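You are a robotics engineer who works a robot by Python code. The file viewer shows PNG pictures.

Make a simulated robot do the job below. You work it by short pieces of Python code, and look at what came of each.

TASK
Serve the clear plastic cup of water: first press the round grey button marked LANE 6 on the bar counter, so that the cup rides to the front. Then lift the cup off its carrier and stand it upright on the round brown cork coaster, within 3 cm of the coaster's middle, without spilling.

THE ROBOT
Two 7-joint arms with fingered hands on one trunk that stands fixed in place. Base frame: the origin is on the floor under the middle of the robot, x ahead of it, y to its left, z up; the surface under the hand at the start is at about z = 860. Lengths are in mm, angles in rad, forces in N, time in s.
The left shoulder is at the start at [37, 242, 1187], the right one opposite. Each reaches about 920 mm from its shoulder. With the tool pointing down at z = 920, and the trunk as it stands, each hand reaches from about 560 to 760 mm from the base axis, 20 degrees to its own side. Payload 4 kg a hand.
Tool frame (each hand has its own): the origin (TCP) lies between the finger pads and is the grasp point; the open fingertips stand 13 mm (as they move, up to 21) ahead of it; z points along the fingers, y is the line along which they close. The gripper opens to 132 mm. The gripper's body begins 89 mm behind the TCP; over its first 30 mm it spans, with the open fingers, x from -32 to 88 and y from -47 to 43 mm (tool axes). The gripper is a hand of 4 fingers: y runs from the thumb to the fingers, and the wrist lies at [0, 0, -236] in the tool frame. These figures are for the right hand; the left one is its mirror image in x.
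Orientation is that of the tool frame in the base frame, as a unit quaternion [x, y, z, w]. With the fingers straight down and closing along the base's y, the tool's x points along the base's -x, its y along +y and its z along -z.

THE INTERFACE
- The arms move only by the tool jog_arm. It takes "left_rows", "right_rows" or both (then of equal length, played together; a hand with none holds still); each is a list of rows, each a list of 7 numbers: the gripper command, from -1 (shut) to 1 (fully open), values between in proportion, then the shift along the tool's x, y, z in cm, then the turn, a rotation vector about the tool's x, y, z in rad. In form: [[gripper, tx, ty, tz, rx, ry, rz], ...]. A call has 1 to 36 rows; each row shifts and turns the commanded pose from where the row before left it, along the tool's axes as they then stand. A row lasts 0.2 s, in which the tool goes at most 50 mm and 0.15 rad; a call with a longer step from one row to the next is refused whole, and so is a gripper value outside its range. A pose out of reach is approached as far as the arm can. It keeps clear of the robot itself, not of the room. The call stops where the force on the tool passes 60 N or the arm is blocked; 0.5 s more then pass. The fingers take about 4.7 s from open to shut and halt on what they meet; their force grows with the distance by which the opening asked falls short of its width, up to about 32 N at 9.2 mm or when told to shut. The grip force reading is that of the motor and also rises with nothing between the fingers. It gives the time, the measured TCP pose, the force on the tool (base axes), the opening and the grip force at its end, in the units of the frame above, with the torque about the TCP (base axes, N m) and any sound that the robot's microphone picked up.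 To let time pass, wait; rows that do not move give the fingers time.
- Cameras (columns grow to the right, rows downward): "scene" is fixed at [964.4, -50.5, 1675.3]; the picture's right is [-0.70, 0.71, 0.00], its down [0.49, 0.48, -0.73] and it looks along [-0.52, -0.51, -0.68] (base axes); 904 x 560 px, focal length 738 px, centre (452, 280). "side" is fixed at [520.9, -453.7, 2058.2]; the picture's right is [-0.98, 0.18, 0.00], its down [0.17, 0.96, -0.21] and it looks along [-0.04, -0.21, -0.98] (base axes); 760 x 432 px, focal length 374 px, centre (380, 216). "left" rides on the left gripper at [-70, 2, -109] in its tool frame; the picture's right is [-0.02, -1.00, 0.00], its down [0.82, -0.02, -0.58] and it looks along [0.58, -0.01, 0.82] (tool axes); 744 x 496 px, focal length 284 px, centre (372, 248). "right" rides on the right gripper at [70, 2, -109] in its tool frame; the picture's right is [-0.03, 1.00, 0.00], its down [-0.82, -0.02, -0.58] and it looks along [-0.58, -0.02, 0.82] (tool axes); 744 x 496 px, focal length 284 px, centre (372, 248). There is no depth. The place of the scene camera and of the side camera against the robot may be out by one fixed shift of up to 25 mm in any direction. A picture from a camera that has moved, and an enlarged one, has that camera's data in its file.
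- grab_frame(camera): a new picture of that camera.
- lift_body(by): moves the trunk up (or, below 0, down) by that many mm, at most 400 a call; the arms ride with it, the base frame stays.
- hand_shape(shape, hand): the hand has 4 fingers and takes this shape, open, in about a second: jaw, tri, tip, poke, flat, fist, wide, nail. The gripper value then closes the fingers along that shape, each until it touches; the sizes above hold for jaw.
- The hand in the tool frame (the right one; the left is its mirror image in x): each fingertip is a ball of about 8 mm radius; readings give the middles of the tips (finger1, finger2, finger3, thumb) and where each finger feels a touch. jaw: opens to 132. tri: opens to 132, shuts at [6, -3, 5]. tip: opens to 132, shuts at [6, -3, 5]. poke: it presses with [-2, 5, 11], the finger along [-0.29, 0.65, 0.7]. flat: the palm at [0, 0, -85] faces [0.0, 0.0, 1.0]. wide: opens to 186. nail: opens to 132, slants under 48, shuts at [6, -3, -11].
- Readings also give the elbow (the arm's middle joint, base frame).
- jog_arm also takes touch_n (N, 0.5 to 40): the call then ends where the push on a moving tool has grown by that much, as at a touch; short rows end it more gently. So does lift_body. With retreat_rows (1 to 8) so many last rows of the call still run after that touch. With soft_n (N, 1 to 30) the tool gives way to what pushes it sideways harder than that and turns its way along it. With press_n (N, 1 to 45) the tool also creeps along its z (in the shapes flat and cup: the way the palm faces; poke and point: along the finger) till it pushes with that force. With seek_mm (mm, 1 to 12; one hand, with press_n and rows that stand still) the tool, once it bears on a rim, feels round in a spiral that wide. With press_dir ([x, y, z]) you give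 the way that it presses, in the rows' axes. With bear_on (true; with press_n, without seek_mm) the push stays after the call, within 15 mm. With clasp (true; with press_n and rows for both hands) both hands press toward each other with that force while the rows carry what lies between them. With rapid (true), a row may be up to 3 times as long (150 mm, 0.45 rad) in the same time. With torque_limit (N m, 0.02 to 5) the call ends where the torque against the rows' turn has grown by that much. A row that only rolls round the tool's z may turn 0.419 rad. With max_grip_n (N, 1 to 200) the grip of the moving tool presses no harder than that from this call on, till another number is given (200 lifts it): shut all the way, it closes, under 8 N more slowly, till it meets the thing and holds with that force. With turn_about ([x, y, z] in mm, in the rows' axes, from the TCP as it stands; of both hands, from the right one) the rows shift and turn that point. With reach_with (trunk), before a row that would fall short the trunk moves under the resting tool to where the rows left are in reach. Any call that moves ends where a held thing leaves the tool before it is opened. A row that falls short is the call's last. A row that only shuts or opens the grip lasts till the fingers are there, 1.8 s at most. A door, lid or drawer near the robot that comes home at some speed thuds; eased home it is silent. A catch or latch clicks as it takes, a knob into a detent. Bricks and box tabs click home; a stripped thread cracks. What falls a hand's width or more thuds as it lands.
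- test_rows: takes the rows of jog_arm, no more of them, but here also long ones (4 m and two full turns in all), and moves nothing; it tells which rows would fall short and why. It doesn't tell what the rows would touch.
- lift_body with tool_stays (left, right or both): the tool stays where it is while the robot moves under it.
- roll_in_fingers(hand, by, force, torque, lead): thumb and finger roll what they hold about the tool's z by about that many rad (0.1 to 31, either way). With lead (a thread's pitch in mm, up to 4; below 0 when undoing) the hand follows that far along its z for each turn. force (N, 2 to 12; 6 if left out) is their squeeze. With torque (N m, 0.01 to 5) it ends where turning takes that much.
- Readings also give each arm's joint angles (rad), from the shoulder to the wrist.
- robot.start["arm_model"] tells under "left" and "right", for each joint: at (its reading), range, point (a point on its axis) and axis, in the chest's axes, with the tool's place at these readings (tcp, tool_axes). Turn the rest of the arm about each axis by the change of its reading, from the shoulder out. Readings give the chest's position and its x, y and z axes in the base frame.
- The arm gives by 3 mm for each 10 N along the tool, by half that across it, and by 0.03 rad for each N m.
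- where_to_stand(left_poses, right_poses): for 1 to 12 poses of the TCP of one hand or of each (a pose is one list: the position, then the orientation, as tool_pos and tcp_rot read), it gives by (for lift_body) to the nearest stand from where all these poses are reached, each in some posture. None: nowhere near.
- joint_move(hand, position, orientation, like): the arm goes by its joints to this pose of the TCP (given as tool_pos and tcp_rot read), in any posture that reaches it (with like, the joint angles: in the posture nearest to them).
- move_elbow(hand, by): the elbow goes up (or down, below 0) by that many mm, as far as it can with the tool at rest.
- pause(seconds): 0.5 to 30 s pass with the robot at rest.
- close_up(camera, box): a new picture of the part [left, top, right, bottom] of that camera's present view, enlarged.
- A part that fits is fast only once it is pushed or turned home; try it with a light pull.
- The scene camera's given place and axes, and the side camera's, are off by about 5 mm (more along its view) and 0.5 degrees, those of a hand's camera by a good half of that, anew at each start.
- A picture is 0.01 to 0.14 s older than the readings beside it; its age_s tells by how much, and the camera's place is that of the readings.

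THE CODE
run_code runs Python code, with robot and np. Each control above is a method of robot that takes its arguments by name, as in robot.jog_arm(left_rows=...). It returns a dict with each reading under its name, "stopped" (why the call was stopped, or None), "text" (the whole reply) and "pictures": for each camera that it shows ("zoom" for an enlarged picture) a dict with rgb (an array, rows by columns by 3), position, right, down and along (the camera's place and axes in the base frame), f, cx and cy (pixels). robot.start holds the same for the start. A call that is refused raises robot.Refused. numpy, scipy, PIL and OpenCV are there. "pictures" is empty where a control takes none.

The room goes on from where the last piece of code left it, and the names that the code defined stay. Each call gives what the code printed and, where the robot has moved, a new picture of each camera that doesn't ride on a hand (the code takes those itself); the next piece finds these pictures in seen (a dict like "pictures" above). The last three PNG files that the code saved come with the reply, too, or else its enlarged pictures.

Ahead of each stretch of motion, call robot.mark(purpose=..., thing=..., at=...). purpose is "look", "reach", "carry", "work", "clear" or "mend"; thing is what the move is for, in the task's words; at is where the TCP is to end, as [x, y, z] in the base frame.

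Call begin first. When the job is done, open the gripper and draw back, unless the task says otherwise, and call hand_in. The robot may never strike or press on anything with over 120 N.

Request:
begin()

```text
The code runs in /workdir/runs/start0.
clock: 0.0
left_tool_pos: [464.2, -84.9, 1123.7]
left_tcp_rot: [0.001, 1.0, -0.001, 0.0]
left_wrist_force: [0.2, -0.3, 0.9]
left_moment: [-0.02, 0.04, 0.01]
left_gripper_width: 131.9
left_gripper_force: 0.2
left_shape: jaw
left_fingertips: [[-18.2, 74.2, 5.1], [18.6, 74.2, 4.4], [18.3, -74.2, 5.2], [-18.1, -74.1, 4.5]]
left_joint angles: [1.962, 0.04, -1.482, 1.379, -1.269, 1.726, -0.194]
left_elbow: [372.3, 224.1, 1301.1]
right_tool_pos: [401.2, -436.3, 1087.6]
right_tcp_rot: [0.0, 1.0, 0.001, -0.001]
right_wrist_force: [0.8, 0.2, 0.2]
right_moment: [-0.02, -0.01, -0.04]
right_gripper_width: 131.8
right_gripper_force: 0.0
right_shape: jaw
right_fingertips: [[18.6, 73.8, 4.8], [-17.9, 73.7, 4.7], [-18.4, -73.5, 5.0], [18.6, -74.2, 5.2]]
right_joint angles: [-0.07, 2.142, 0.154, 1.941, -1.038, 1.37, 1.972]
right_elbow: [94.2, -540.0, 1377.4]
trunk travel left (down, up): [-414.0, 342.0]
chest position: [18.2, 0.6, 1187.0]
chest axes: [[0.9977, -0.0004, -0.0671], [0.0004, 1.0, 0.0001], [0.0671, -0.0001, 0.9977]]
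at 0 s; pictures: scene, side
```

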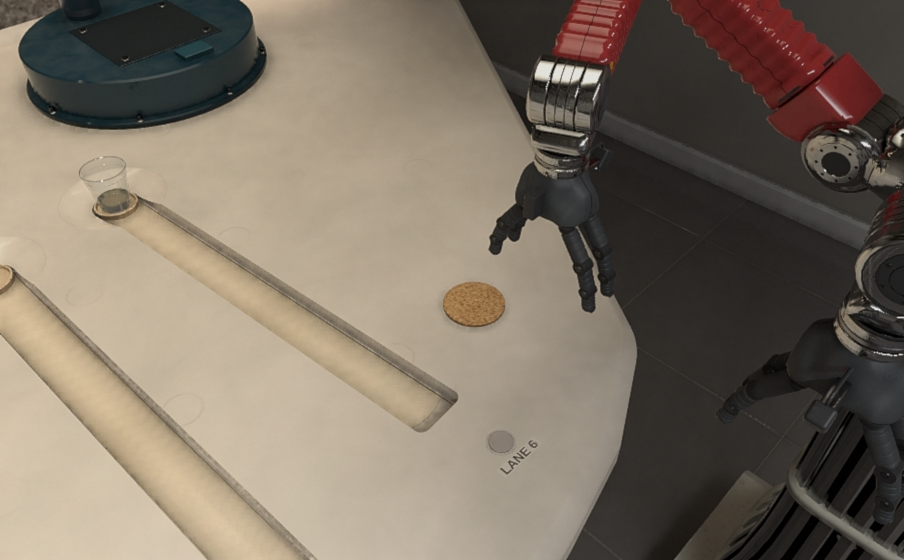

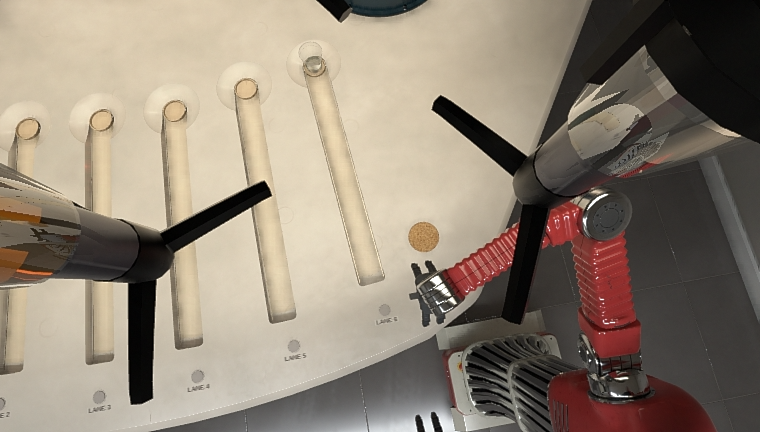

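```python
import numpy as np, json
from PIL import Image
print(robot.start.keys())
print(robot.start['arm_model'])
P=robot.start['pictures']
for k,v in P.items():
    print(k,{a:b for a,b in v.items() if a!='rgb'})
def ray(p,u,v):
    d=np.array(p['along'])+np.array(p['right'])*(u-p['cx'])/p['f']+np.array(p['down'])*(v-p['cy'])/p['f']
    return np.array(p['position']),d/np.linalg.norm(d)
def onz(p,u,v,z):
    o,d=ray(p,u,v); return o+d*(z-o[2])/d[2]
def proj(p,X):
    r=np.array(X)-np.array(p['position']); a=r@np.array(p['along'])
    return np.array([p['cx']+p['f']*(r@np.array(p['right']))/a,p['cy']+p['f']*(r@np.array(p['down']))/a])
def tri(*obs):
    A=np.zeros((3,3));b=np.zeros(3)
    for p,u,v in obs:
        o,d=ray(p,u,v);M=np.eye(3)-np.outer(d,d);A+=M;b+=M@o
    X=np.linalg.solve(A,b)
    return X,[np.linalg.norm(np.cross(X-ray(p,u,v)[0],ray(p,u,v)[1])) for p,u,v in obs]
s,d=P['scene'],P['side']
for n,a,b in [('coaster',(474,303),(424,236)),('button',(501,440),(385,310)),('carrier',(116,205),(315,66)),('rim',(103,168),(311,51))]:
    print(n,tri((s,*a),(d,*b)),onz(s,*a,860),onz(d,*b,860))
z1=robot.close_up(camera='scene',box=[50,130,200,240])
z2=robot.close_up(camera='scene',box=[390,260,640,490])
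z3=robot.close_up(camera='side',box=[330,200,480,340])
```

```text
dict_keys(['stopped', 'text', 'clock', 'left_tool_pos', 'left_tcp_rot', 'left_wrist_force', 'left_moment', 'left_gripper_width', 'left_gripper_force', 'left_shape', 'left_fingertips', 'left_joint angles', 'left_elbow', 'right_tool_pos', 'right_tcp_rot', 'right_wrist_force', 'right_moment', 'right_gripper_width', 'right_gripper_force', 'right_shape', 'right_fingertips', 'right_joint angles', 'right_elbow', 'trunk travel left (down, up)', 'chest position', 'chest axes', 'pictures', 'arm_model'])
{'left': {'at': [1.96088, 0.03962, -1.48231, 1.37864, -1.26885, 1.72665, -0.19391], 'range': [[-1.15192, 2.96706], [-0.40143, 2.56563], [-2.56563, 2.56563], [0.03491, 2.51327], [-2.86234, 2.86234], [-2.00713, 2.00713], [-3.00197, 3.00197]], 'point': [[19.0, 170.5, 1.4], [19.0, 242.5, 1.4], [117.0, 246.7, 41.8], [345.7, 225.8, 139.0], [392.4, 131.6, 167.5], [432.2, -83.6, 204.8], [435.9, -83.6, 149.9]], 'axis': [[0.0, -1.0, 0.0001], [-0.381, 0.0001, 0.9246], [-0.9238, -0.0397, -0.3807], [0.3828, -0.0884, -0.9196], [-0.1792, 0.9694, -0.1678], [0.9791, 0.1924, 0.0658], [-0.067, 0.0002, 0.9978]], 'slides': [False, False, False, False, False, False, False], 'tcp': [448.0, -83.6, -31.0], 'tool_axes': [[-0.9978, 0.0004, -0.067], [0.0004, 1.0, -0.0002], [0.067, -0.0002, -0.9978]]}, 'right': {'at': [-0.07034, 2.14065, 0.15429, 1.94133, -1.03934, 1.36973, 1.97152], 'range': [[-1.15192, 2.96706], [-0.40143, 2.56563], [-2.56563, 2.56563], [0.03491, 2.51327], [-2.86234, 2.86234], [-2.00713, 2.00713], [-3.00197, 3.00197]], 'point': [[19.0, -170.3, 1.5], [19.0, -242.3, 1.5], [22.9, -331.6, 58.6], [62.9, -537.5, 193.7], [170.5, -520.8, 195.3], [373.3, -436.0, 164.6], [377.0, -436.0, 109.7]], 'axis': [[0.0, -1.0, 0.0001], [-0.9976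, 0.0, 0.0695], [0.0375, -0.8419, 0.5383], [-0.0954, 0.5332, 0.8406], [0.9136, 0.3822, -0.1387], [-0.389, 0.9209, -0.0253], [0.0669, 0.0008, -0.9978]], 'slides': [False, False, False, False, False, False, False], 'tcp': [389.1, -435.8, -71.3], 'tool_axes': [[-0.9978, 0.0002, -0.0669], [0.0002, 1.0, 0.0008], [0.0669, 0.0008, -0.9978]]}}
scene {'position': array([ 964.4,  -50.5, 1675.3]), 'right': array([-0.7014,  0.7128,  0.    ]), 'down': array([ 0.4864,  0.4786, -0.731 ]), 'along': array([-0.521 , -0.5127, -0.6824]), 'f': 738.3, 'cx': 452.0, 'cy': 280.0, 'age_s': 0.035}
right {'position': array([ 332.7, -433.9, 1196. ]), 'right': array([0.0244, 0.9997, 0.0017]), 'down': array([ 0.8168, -0.021 ,  0.5765]), 'along': array([ 0.5763, -0.0127, -0.8171]), 'f': 284.5, 'cx': 372.0, 'cy': 248.0, 'age_s': 0.032}
left {'position': array([ 533.8,  -80.4, 1231.1]), 'right': array([ 2.350e-02, -9.997e-01,  4.000e-04]), 'down': array([-0.8152, -0.0189,  0.5789]), 'along': array([-0.5787, -0.0139, -0.8154]), 'f': 284.5, 'cx': 372.0, 'cy': 248.0, 'age_s': 0.027}
side {'position': array([ 520.9, -453.7, 2058.2]), 'right': array([-0.9844,  0.1758,  0.    ]), 'down': array([ 0.1718,  0.9622, -0.2113]), 'along': array([-0.0371, -0.208 , -0.9774]), 'f': 374.2, 'cx': 380.0, 'cy': 216.0, 'age_s': 0.024}
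coaster (array([ 341.31738448, -618.84263137,  838.11001435]), [np.float64(3.4394928222066254), np.float64(3.4394928222070025)]) [ 355.38954036 -601.4734539   860.        ] [ 346.78886822 -618.39955295  860.        ]
button (array([ 510.71214813, -409.148046  ,  846.42314152]), [np.float64(2.8318441093580318), np.float64(2.8318441093580606)]) [ 516.28425613 -401.19662997  860.        ] [ 512.64813197 -411.77538206  860.        ]
carrier (array([  607.69373501, -1326.7407682 ,   803.29816796]), [np.float64(5.7726466505353144), np.float64(5.772646650535553)]) [  627.62544414 -1237.92440897   860.        ] [  608.18089764 -1291.56818029   860.        ]
rim (array([  606.21472802, -1327.09014301,   889.11131833]), [np.float64(6.817935659037761), np.float64(6.817935659038029)]) [  588.88222918 -1366.16102242   860.        ] [  613.94406225 -1354.40639133   860.        ]
at 0 s; pictures: 002_zoom.png, 003_zoom.png, 004_zoom.png
```

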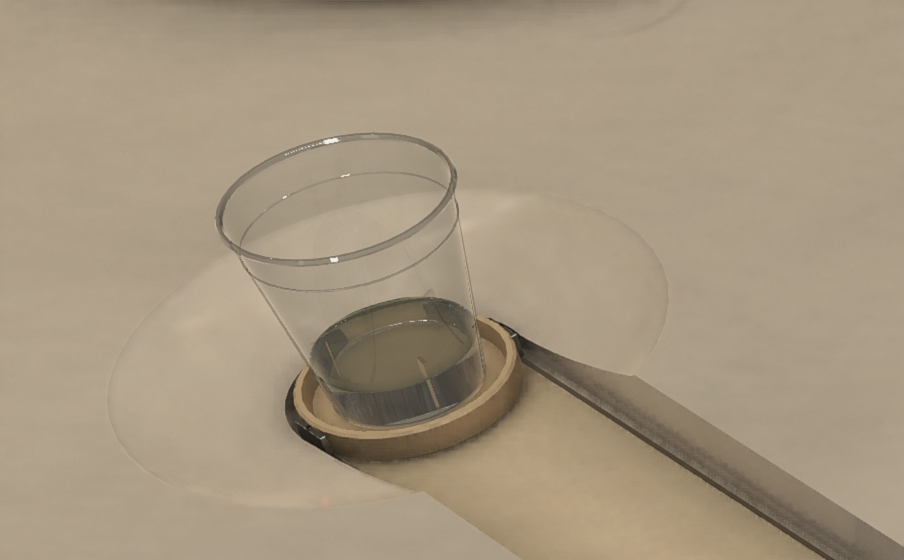

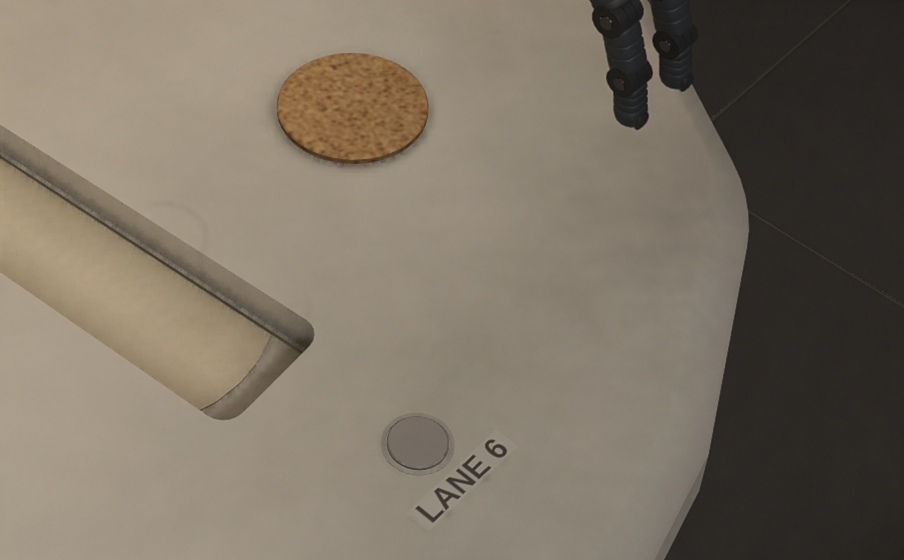

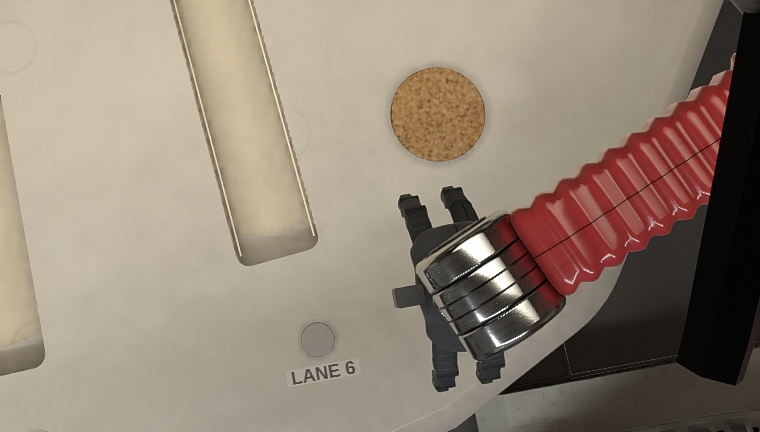

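```python
r=robot.grab_frame(camera='right'); R0=r['pictures']['right']
l=robot.grab_frame(camera='left'); L0=l['pictures']['left']
Image.fromarray(R0['rgb']).resize((1488,992),Image.LANCZOS).save('r0.png')
Image.fromarray(L0['rgb']).resize((1488,992),Image.LANCZOS).save('l0.png')
z=robot.close_up(camera='scene',box=[440,120,680,330]); Zh=z['pictures']['zoom']
Image.fromarray(Zh['rgb']).save('h.png')
print({a:b for a,b in Zh.items() if a!='rgb'},Zh['rgb'].shape)
```

```text
{'position': array([ 964.4,  -50.5, 1675.3]), 'right': array([-0.7014,  0.7128,  0.    ]), 'down': array([ 0.4864,  0.4786, -0.731 ]), 'along': array([-0.521 , -0.5127, -0.6824]), 'f': 1968.8, 'cx': 164.0, 'cy': 426.7, 'age_s': 0.035} (560, 904, 3)
at 0 s; pictures: r0.png, l0.png, h.png
```

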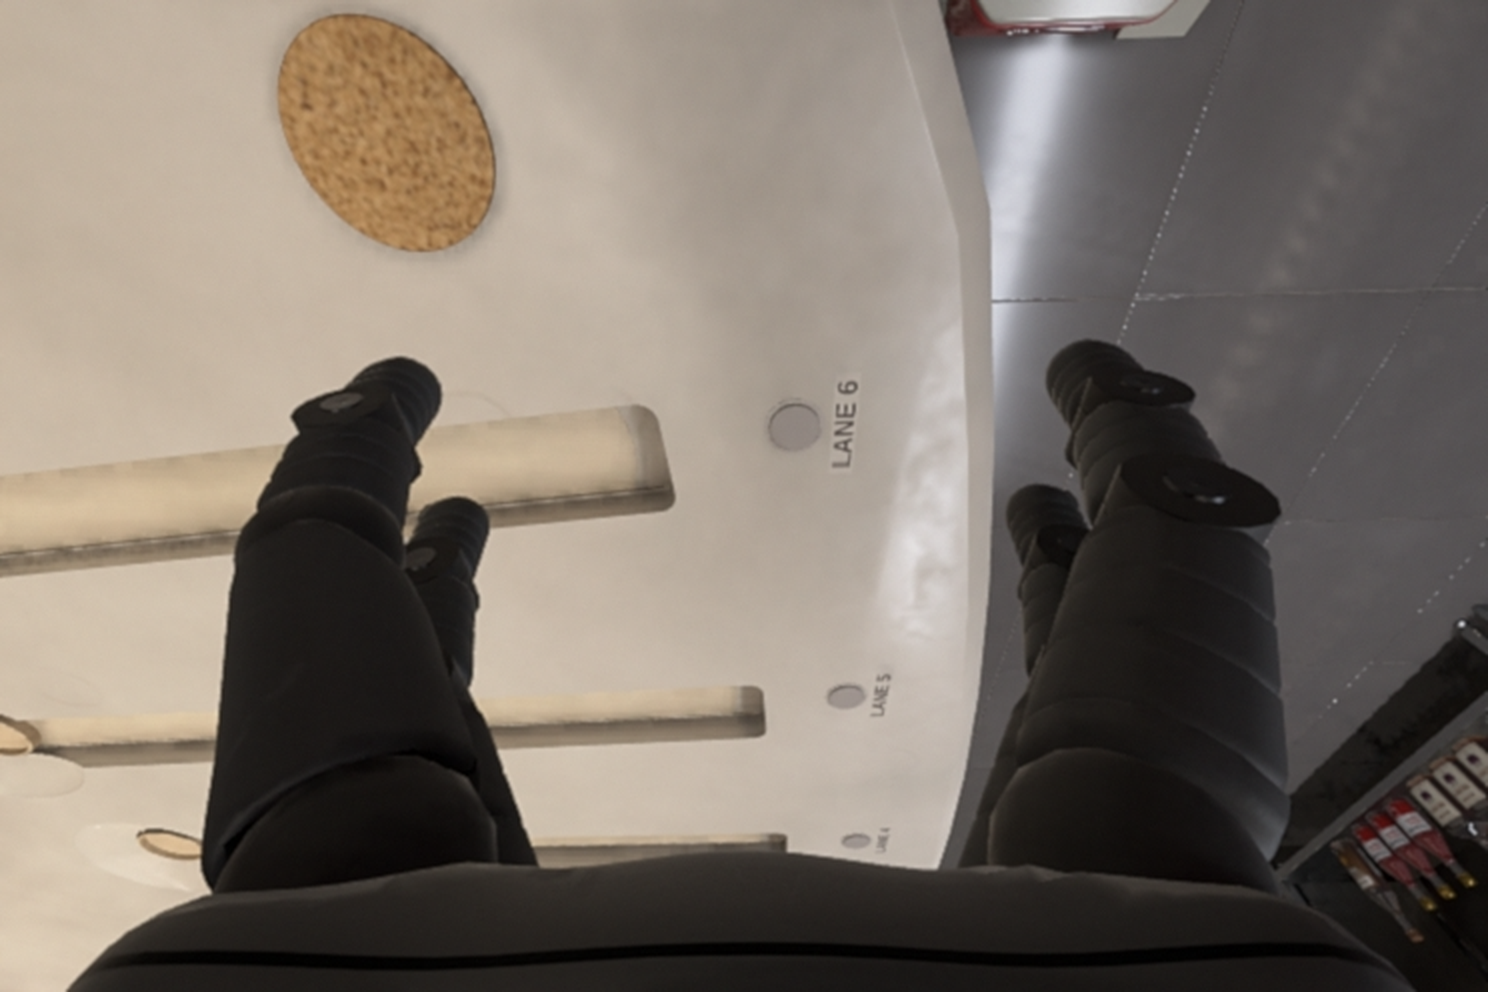

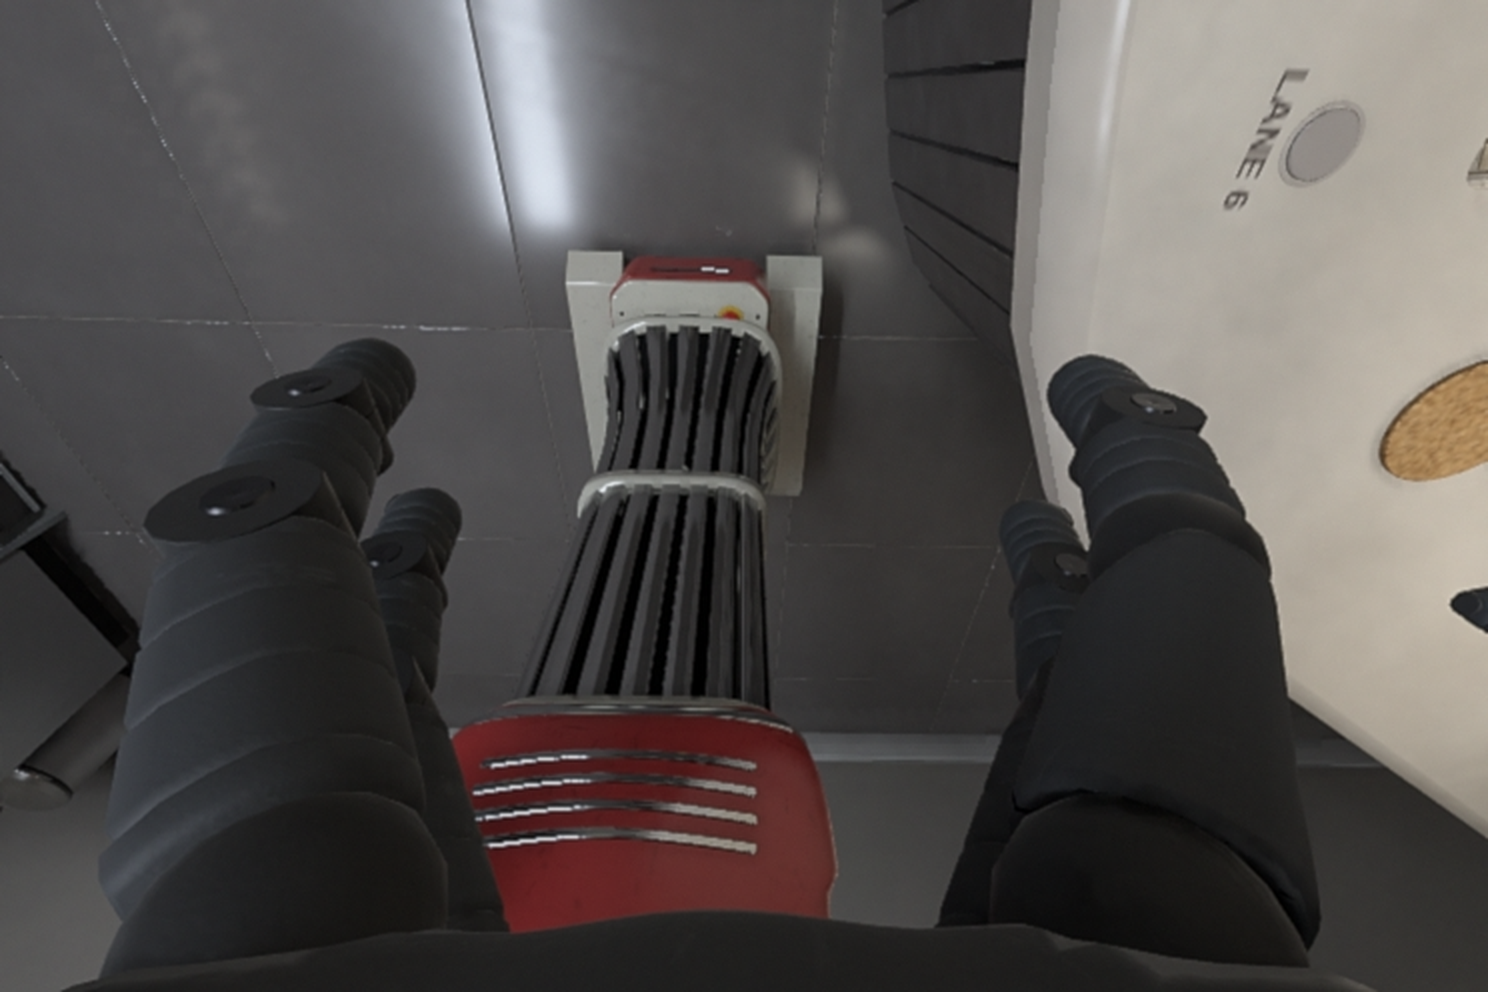

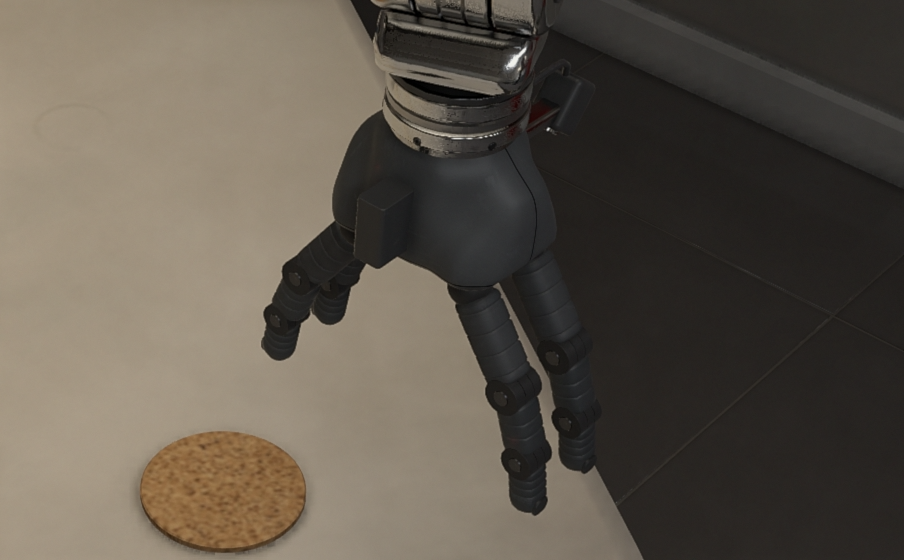

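```python
from scipy.spatial.transform import Rotation as Rot
import cv2
print('button hands',tri((R0,794/2,427/2),(L0,1324/2,142/2)))
for z in (850,855,860,865):
    print(z,onz(R0,794/2,427/2,z),onz(L0,1324/2,142/2,z))
st=robot.start
def tips(r,h='right'):
    return np.array(r[h+'_tool_pos'])+Rot.from_quat(r[h+'_tcp_rot']).apply(np.array(r[h+'_fingertips']))
T=tips(st);print(T)
Z2=z2['pictures']['zoom'];Z3=z3['pictures']['zoom'];Z1=z1['pictures']['zoom']
for t in T: print(proj(Zh,t),proj(Z3,t),proj(R0,t)*2)
# observed tip centres
obsS=[(577,455),(527,496),(279,345),(330,308)]
obsD=[(489,372),(444,380),(409,204),(452,196)]
for t,a,b in zip(T,obsS,obsD):
    X,e=tri((Zh,*a),(Z3,*b));print(X-t,e)
print('button fixed',tri((Z2,418,442),(Z3,318,339)))
print('coaster fixed',tri((Z2,352.5,106),(Z3,438,114)))
def cork(p,seed):
    im=p['rgb'].astype(float);hsv=cv2.cvtColor(cv2.GaussianBlur(p['rgb'],(3,3),0),cv2.COLOR_RGB2HSV)
    m=((hsv[...,1]>85)&(hsv[...,0]>8)&(hsv[...,0]<25)).astype(np.uint8)
    n,lab=cv2.connectedComponents(m);m=(lab==lab[seed[1],seed[0]]).astype(np.uint8)
    c=max(cv2.findContours(m,cv2.RETR_EXTERNAL,cv2.CHAIN_APPROX_NONE)[0],key=len)[:,0,:]+0.5
    return c
def circfit(Q):
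    A=np.c_[2*Q[:,0],2*Q[:,1],np.ones(len(Q))];b=(Q[:,:2]**2).sum(1);s_=np.linalg.lstsq(A,b,rcond=None)[0]
    r=np.sqrt(s_[2]+s_[0]**2+s_[1]**2);return s_[:2],r,np.std(np.linalg.norm(Q[:,:2]-s_[:2],axis=1))
for n,p,sd in [('R',R0,(193,66)),('S',Z2,(352,106)),('D',Z3,(438,114))]:
    c=cork(p,sd)
    for z in (840,850,860,865):
        print(n,z,circfit(np.array([onz(p,u,v,z) for u,v in c])))
```

```text
button hands (array([ 517.57295528, -404.772899  ,  856.52766375]), [np.float64(1.3746618693845623), np.float64(1.3746618693845427)])
850 [ 519.73120585 -403.58855547  850.        ] [ 518.37187818 -411.56331402  850.        ]
855 [ 517.02844276 -404.02658212  855.        ] [ 518.57429384 -407.21847915  855.        ]
860 [ 514.32567967 -404.46460878  860.        ] [ 518.77670951 -402.87364428  860.        ]
865 [ 511.62291658 -404.90263543  865.        ] [ 518.97912517 -398.5288094   865.        ]
[[ 382.59058482 -362.49058482 1082.98481883]
 [ 419.09071162 -362.59071162 1083.01161858]
 [ 419.58981622 -509.78981622 1082.41622037]
 [ 382.58948882 -510.48948882 1082.28882102]]
[585.54371072 428.22460544] [489.97876616 381.38151845] [1086.81716482  373.37420792]
[535.39385709 469.30646051] [445.99553332 389.4567333 ] [1038.98378279  511.83093787]
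[280.6653357  317.13998214] [409.97448072 210.01728403] [451.52486964 524.02221937]
[331.33292375 281.37651466] [452.96983312 201.415941  ] [393.50584986 388.37589505]
[ -4.40750912  -4.76494225 -22.64649195] [np.float64(0.7548618183068398), np.float64(0.7548618183069038)]
[ -2.83457791  -4.71943791 -21.66144706] [np.float64(1.1749443213401087), np.float64(1.174944321340193)]
[ -3.5457865   -5.25242729 -22.55414782] [np.float64(1.6202640914202895), np.float64(1.6202640914203628)]
[ -4.14095173  -4.80083702 -21.77347039] [np.float64(1.5007034113605509), np.float64(1.5007034113605924)]
button fixed (array([ 510.72580913, -409.28340575,  842.80635949]), [np.float64(3.157790197438087), np.float64(3.157790197437881)])
coaster fixed (array([ 343.30178155, -616.01689972,  840.24521213]), [np.float64(2.919968797457596), np.float64(2.9199687974573822)])
R 840 (array([ 349.80820375, -622.36619293]), np.float64(53.32650849768649), np.float64(0.3521968947185498))
R 850 (array([ 349.32763623, -617.07219875]), np.float64(51.82857286572492), np.float64(0.34230372351859234))
R 860 (array([ 348.84706871, -611.77820457]), np.float64(50.3306372337663), np.float64(0.3324105523186308))
R 865 (array([ 348.60678495, -609.13120747]), np.float64(49.58166941779083), np.float64(0.3274639667186484))
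S 840 (array([ 341.61140778, -613.66071151]), np.float64(50.762911678460604), np.float64(0.5667577513726912))
S 850 (array([ 349.06727504, -606.91869413]), np.float64(50.155190959234275), np.float64(0.5599726711455534))
S 860 (array([ 356.5231423 , -600.17667675]), np.float64(49.54747023997585), np.float64(0.5531875909184124))
S 865 (array([ 360.25107593, -596.80566806]), np.float64(49.24360988036585), np.float64(0.5497950508048473))
D 840 (array([ 345.31683904, -618.34206317]), np.float64(50.067629307369046), np.float64(0.3205099110256876))
D 850 (array([ 346.75817183, -616.99054401]), np.float64(49.656632514492486), np.float64(0.3178788987861065))
D 860 (array([ 348.19950462, -615.63902486]), np.float64(49.24563572162409), np.float64(0.31524788654652647))
D 865 (array([ 348.92017102, -614.96326528]), np.float64(49.040137325191395), np.float64(0.313932380426735))
at 0 s; pictures: none, as the robot has not moved
```

```python
SH=np.array([4,5,19.])
def fix(p):
    q=dict(p);q['position']=np.array(p['position'])+SH;return q
BTN=np.array([516,-404.3,858.])
robot.mark(purpose='reach',thing='round grey button marked LANE 6',at=[516,-408,885])
r=robot.hand_shape(shape='poke',hand='right');print(r['text'])
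z=robot.close_up(camera='scene',box=[440,120,680,330])
Image.fromarray(z['pictures']['zoom']['rgb']).save('h.png')
R1=robot.grab_frame(camera='right')['pictures']['right']
Image.fromarray(R1['rgb']).resize((1488,992),Image.LANCZOS).save('r0.png')
```

```text
clock: 1.6
left_tool_pos: [464.5, -85.1, 1124.0]
left_tcp_rot: [0.001, 1.0, -0.001, -0.001]
left_wrist_force: [0.2, -0.1, 0.2]
left_moment: [0.03, 0.03, -0.01]
left_gripper_width: 131.9
left_gripper_force: 0.0
left_shape: jaw
left_fingertips: [[-18.2, 74.2, 5.1], [18.6, 74.2, 4.4], [18.3, -74.2, 5.2], [-18.1, -74.1, 4.5]]
left_joint angles: [1.962, 0.038, -1.482, 1.375, -1.269, 1.728, -0.195]
left_elbow: [371.2, 224.0, 1301.3]
right_tool_pos: [401.5, -436.4, 1088.0]
right_tcp_rot: [0.0, 1.0, 0.001, -0.001]
right_wrist_force: [0.5, 0.4, 0.3]
right_moment: [0.01, -0.04, 0.0]
right_gripper_width: 0.0
right_gripper_force: 0.0
right_shape: poke
right_fingertips: [[18.1, 12.6, -30.0], [-18.1, 9.2, -30.4], [-18.1, -9.1, -31.3], [1.1, 0.4, 4.4]]
right_joint angles: [-0.072, 2.142, 0.155, 1.939, -1.038, 1.37, 1.97]
right_elbow: [94.5, -536.2, 1375.2]
trunk travel left (down, up): [-414.0, 342.0]
chest position: [18.2, 0.6, 1187.0]
chest axes: [[0.9977, -0.0003, -0.0671], [0.0003, 1.0, 0.0001], [0.0671, -0.0001, 0.9977]]
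at 2 s; pictures: scene, side, h.png, r0.png
```

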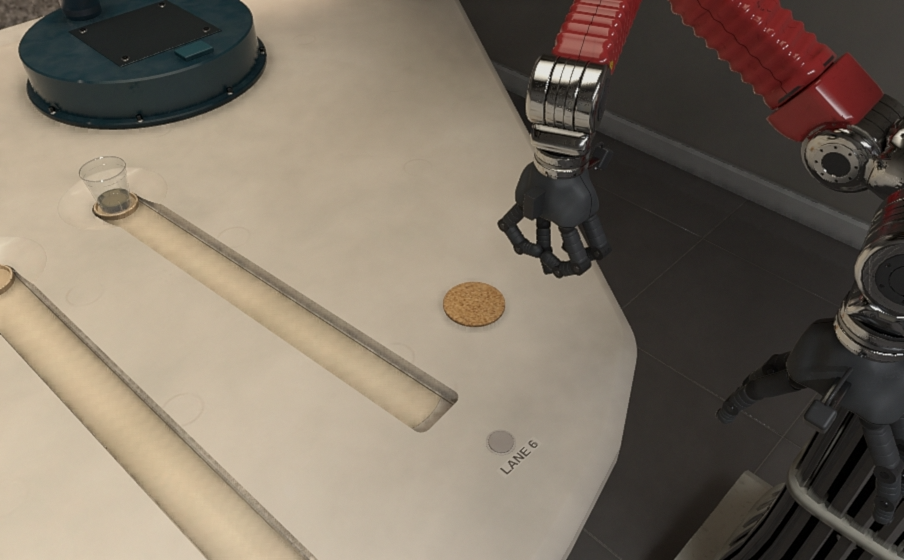

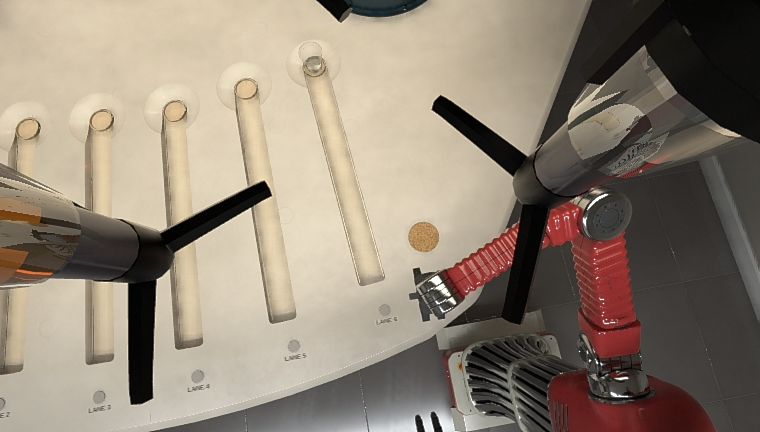

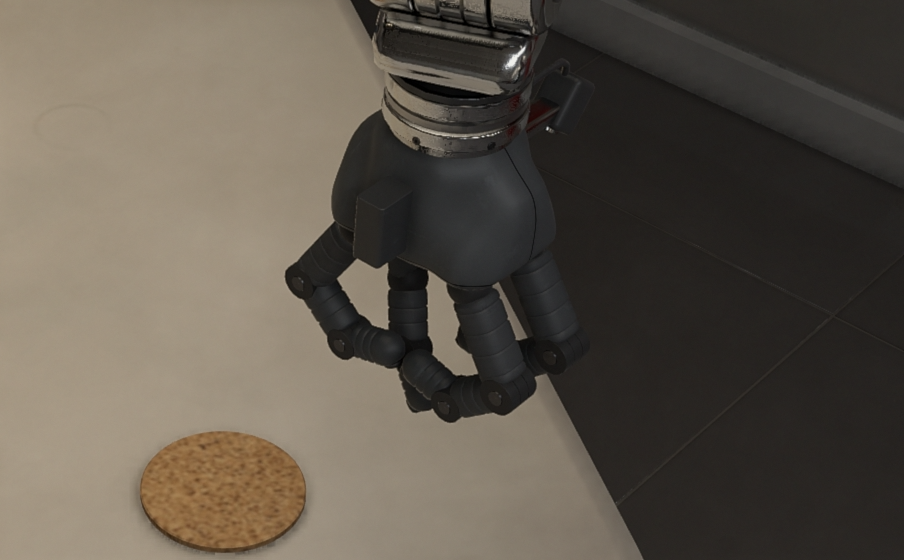

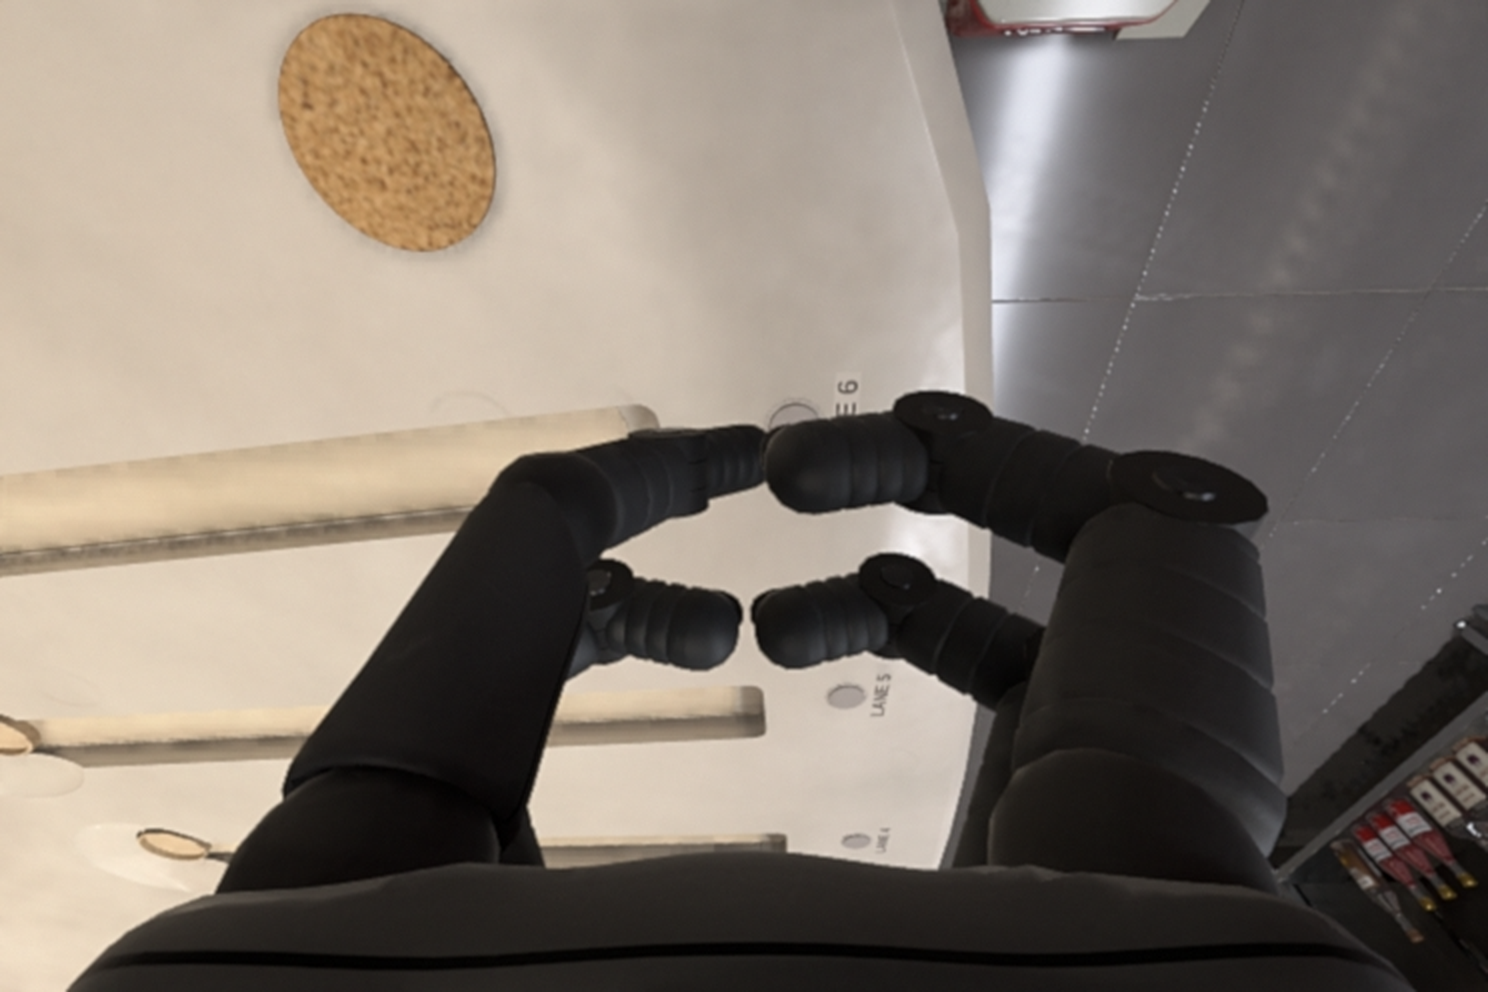

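```python
for n,p,pts in [('R',R0,[(645/2,404/2),(677/2,505/2)]),('S',fix(Z2),[(318,335),(225,424)]),('D',fix(Z3),[(320,247),(242,268)])]:
    print(n,[onz(p,*q,857).round() for q in pts])
def pose(r,h='right'): return np.array(r[h+'_tool_pos'],float),Rot.from_quat(r[h+'_tcp_rot'])
def rows_from(p0,R0_,poses,grips):
    rows=[];p,R=p0,R0_
    if np.isscalar(grips): grips=[grips]*len(poses)
    for (q,Q),g in zip(poses,grips):
        rows.append([float(g),*(R.inv().apply(q-p)/10).tolist(),*(R.inv()*Q).as_rotvec().tolist()]);p,R=q,Q
    return rows
def bez(ctrl,Ra,Rb,n,ease=True):
    from math import comb
    ctrl=np.array(ctrl,float);k=len(ctrl)-1;t=np.linspace(0,1,400)
    C=sum(comb(k,i)*((1-t)**(k-i)*t**i)[:,None]*ctrl[i] for i in range(k+1))
    s_=np.r_[0,np.cumsum(np.linalg.norm(np.diff(C,axis=0),axis=1))];s_/=s_[-1]
    u=np.arange(1,n+1)/n
    if ease:u=0.5-0.5*np.cos(np.pi*u)
    rv=(Ra.inv()*Rb).as_rotvec()
    return [(np.array([np.interp(x,s_,C[:,j]) for j in range(3)]),Ra*Rot.from_rotvec(rv*x)) for x in u]
DOWN=Rot.from_quat([0,1,0,0])
p0,Q0=pose(r)
tgt=BTN+np.array([1,-0.5,12.4+18])
path=bez([p0,[500,-409,1060],[tgt[0],tgt[1],980],tgt],Q0,DOWN,10)
rows=rows_from(p0,Q0,path,1)
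print(np.round(rows,2))
print(robot.test_rows(right_rows=rows)['text'])
```

```text
R [array([ 496., -502.,  857.]), array([ 579., -489.,  857.])]
S [array([ 496., -495.,  857.]), array([ 577., -489.,  857.])]
D [array([ 498., -498.,  857.]), array([ 582., -491.,  857.])]
[[ 1.   -0.58  0.16  0.17  0.   -0.    0.  ]
 [ 1.   -1.65  0.46  0.6   0.   -0.    0.  ]
 [ 1.   -2.42  0.67  1.27  0.   -0.    0.  ]
 [ 1.   -2.65  0.72  2.24  0.   -0.    0.  ]
 [ 1.   -2.15  0.58  3.23  0.   -0.    0.  ]
 [ 1.   -1.29  0.34  3.7   0.   -0.    0.  ]
 [ 1.   -0.59  0.15  3.5   0.   -0.    0.  ]
 [ 1.   -0.2   0.05  2.81  0.   -0.    0.  ]
 [ 1.   -0.04  0.01  1.81  0.   -0.    0.  ]
 [ 1.   -0.    0.    0.62  0.   -0.    0.  ]]
every row is in reach
right fingertips at the last pose, as now bent (base frame): [[499.0, -393.0, 919.0], [535.0, -396.0, 921.0], [535.0, -414.0, 921.0], [517.0, -405.0, 885.0]]
at 2 s; pictures: scene, side
```

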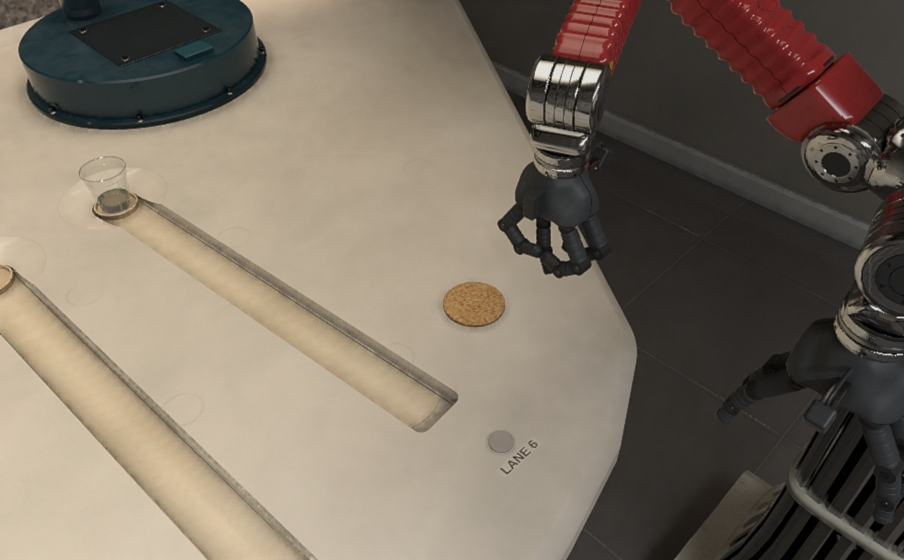

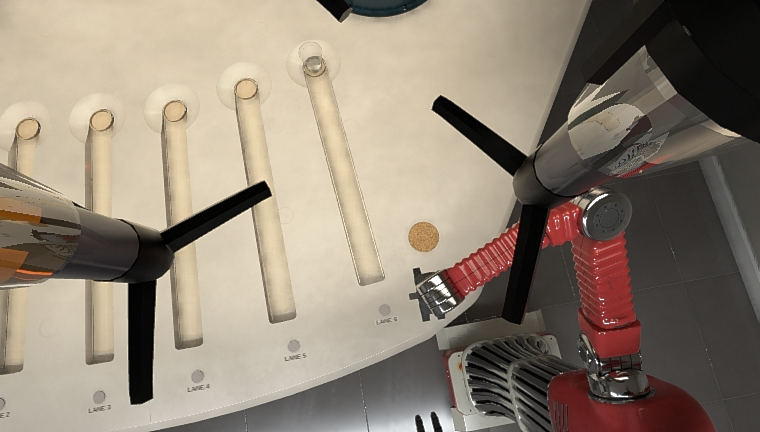

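```python
def show(r):
    print('\n'.join(l for l in r['text'].split('\n') if not l.startswith('left_')));print('stopped',r['stopped'])
robot.mark(purpose='reach',thing='round grey button marked LANE 6',at=tgt.tolist())
r=robot.jog_arm(right_rows=rows);show(r)
Za=robot.close_up(camera='scene',box=[420,350,600,480])['pictures']['zoom']
Image.fromarray(Za['rgb']).save('h.png')
R2=robot.grab_frame(camera='right')['pictures']['right']
Image.fromarray(R2['rgb']).resize((1488,992),Image.LANCZOS).save('r0.png')
La=robot.close_up(camera='left',box=[590,10,740,130])['pictures']['zoom']
Image.fromarray(La['rgb']).save('l0.png')
print(tips(r),proj(R2,BTN)*2,proj(fix(Za),BTN),proj(fix(Za),tips(r)[3]))
```

```text
clock: 4.7
right_tool_pos: [516.6, -403.6, 888.1]
right_tcp_rot: [0.0, 1.0, 0.001, -0.001]
right_wrist_force: [0.6, 0.2, 0.2]
right_moment: [0.0, -0.01, -0.01]
right_gripper_width: 0.0
right_gripper_force: 0.1
right_shape: poke
right_fingertips: [[17.6, 12.8, -32.6], [-18.2, 10.2, -32.9], [-17.4, -11.5, -33.0], [-0.1, 0.3, 5.8]]
right_joint angles: [-0.864, 2.37, 0.361, 1.637, -1.047, 0.89, 1.965]
right_elbow: [263.1, -483.4, 1321.3]
right joints allow a turn about the tool's z of: [1.222, -5.061]
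trunk travel left (down, up): [-414.0, 342.0]
chest position: [18.3, 0.6, 1187.5]
chest axes: [[0.9978, -0.0002, -0.0669], [0.0002, 1.0, 0.0], [0.0669, -0.0001, 0.9978]]
stopped None
[[ 499.06526067 -390.86526067  920.76066948]
 [ 534.86578387 -393.46578387  920.98386843]
 [ 534.06594207 -415.16594207  921.04206812]
 [ 516.68840042 -403.28840042  882.3004232 ]] [740.42908559 406.86296018] [399.89581857 403.61409714] [404.22252227 360.87595794]
at 5 s; pictures: scene, side, h.png, r0.png, l0.png
```

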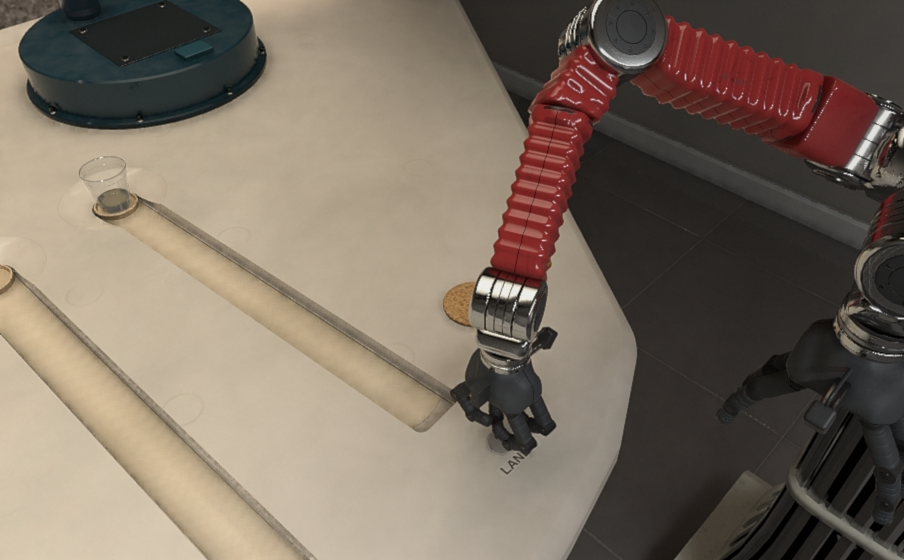

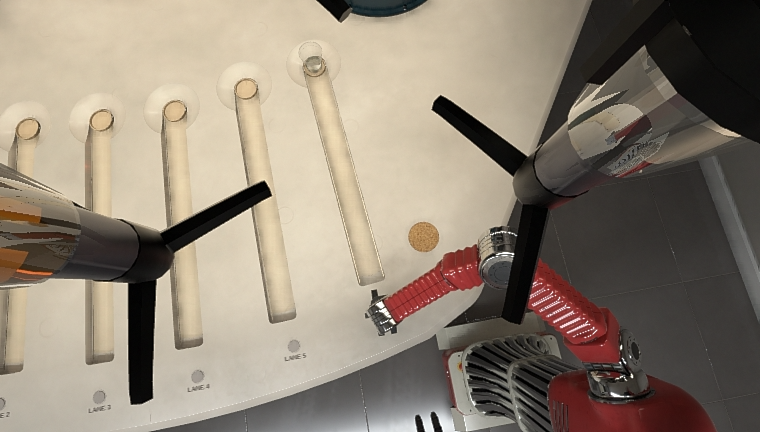

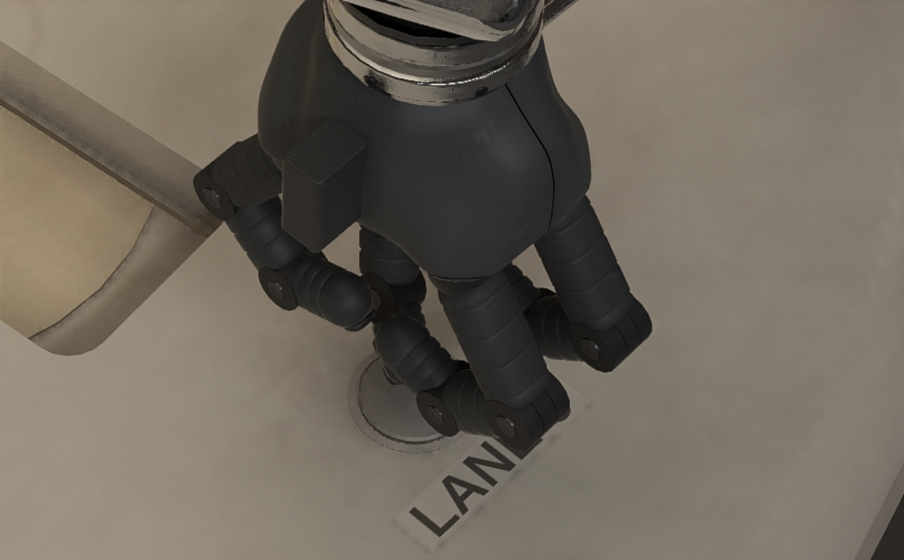

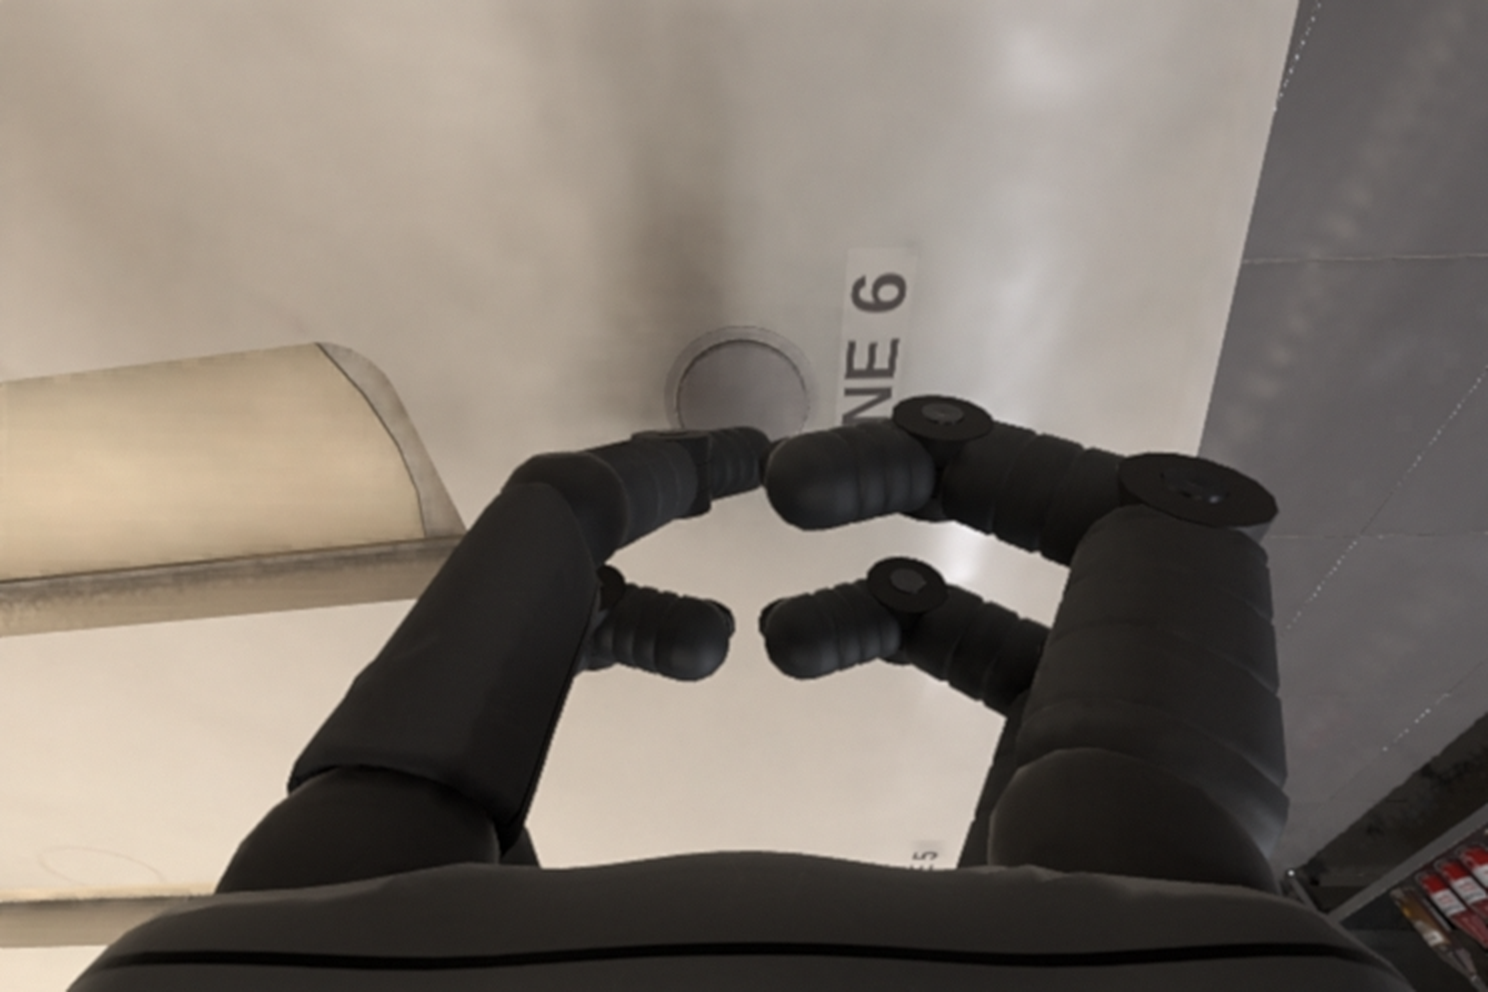

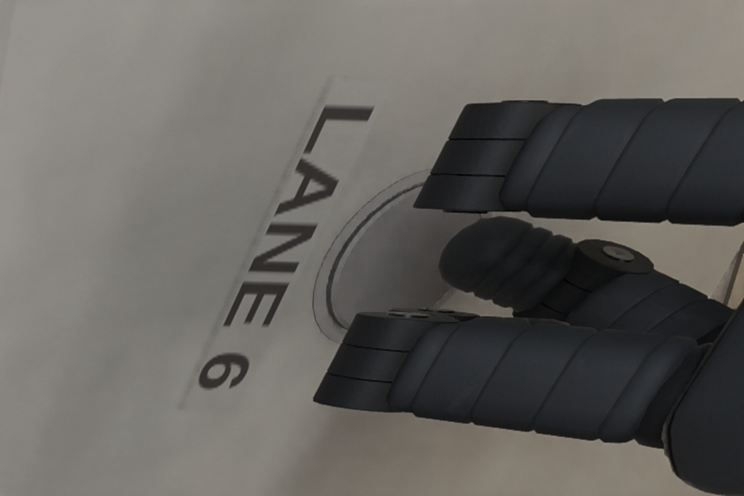

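```python
robot.mark(purpose='work',thing='round grey button marked LANE 6',at=[516.6,-403.6,867])
rows=[[1,0,0,0.5,0,0,0]]*2+[[1,0,0,0.3,0,0,0]]+[[1,0,0,0.2,0,0,0]]*8+[[1,0,0,-z,0,0,0] for z in (1.0,2.5,3.5,2.5,1.0)]
r=robot.jog_arm(right_rows=rows,touch_n=9,retreat_rows=5);show(r)
```

```text
clock: 8.2
right_tool_pos: [517.1, -403.0, 980.8]
right_tcp_rot: [0.0, 1.0, 0.001, -0.001]
right_wrist_force: [0.3, -0.1, 0.0]
right_moment: [-0.02, 0.02, 0.01]
right_gripper_width: 0.0
right_gripper_force: 0.1
right_shape: poke
right_fingertips: [[17.6, 12.8, -32.6], [-18.2, 10.2, -32.9], [-17.4, -11.5, -33.0], [-0.1, 0.3, 5.8]]
right_joint angles: [-0.67, 2.356, 0.367, 1.655, -0.983, 1.07, 1.934]
right_elbow: [228.2, -486.4, 1361.5]
right joints allow a turn about the tool's z of: [1.222, -5.061]
a touch in row 8; it went on from row 12
trunk travel left (down, up): [-415.0, 341.0]
chest position: [16.6, -0.4, 1187.6]
chest axes: [[0.9978, -0.0001, -0.0663], [0.0001, 1.0, 0.0002], [0.0663, -0.0002, 0.9978]]
heard: click
stopped None
at 8 s; pictures: scene, side
```

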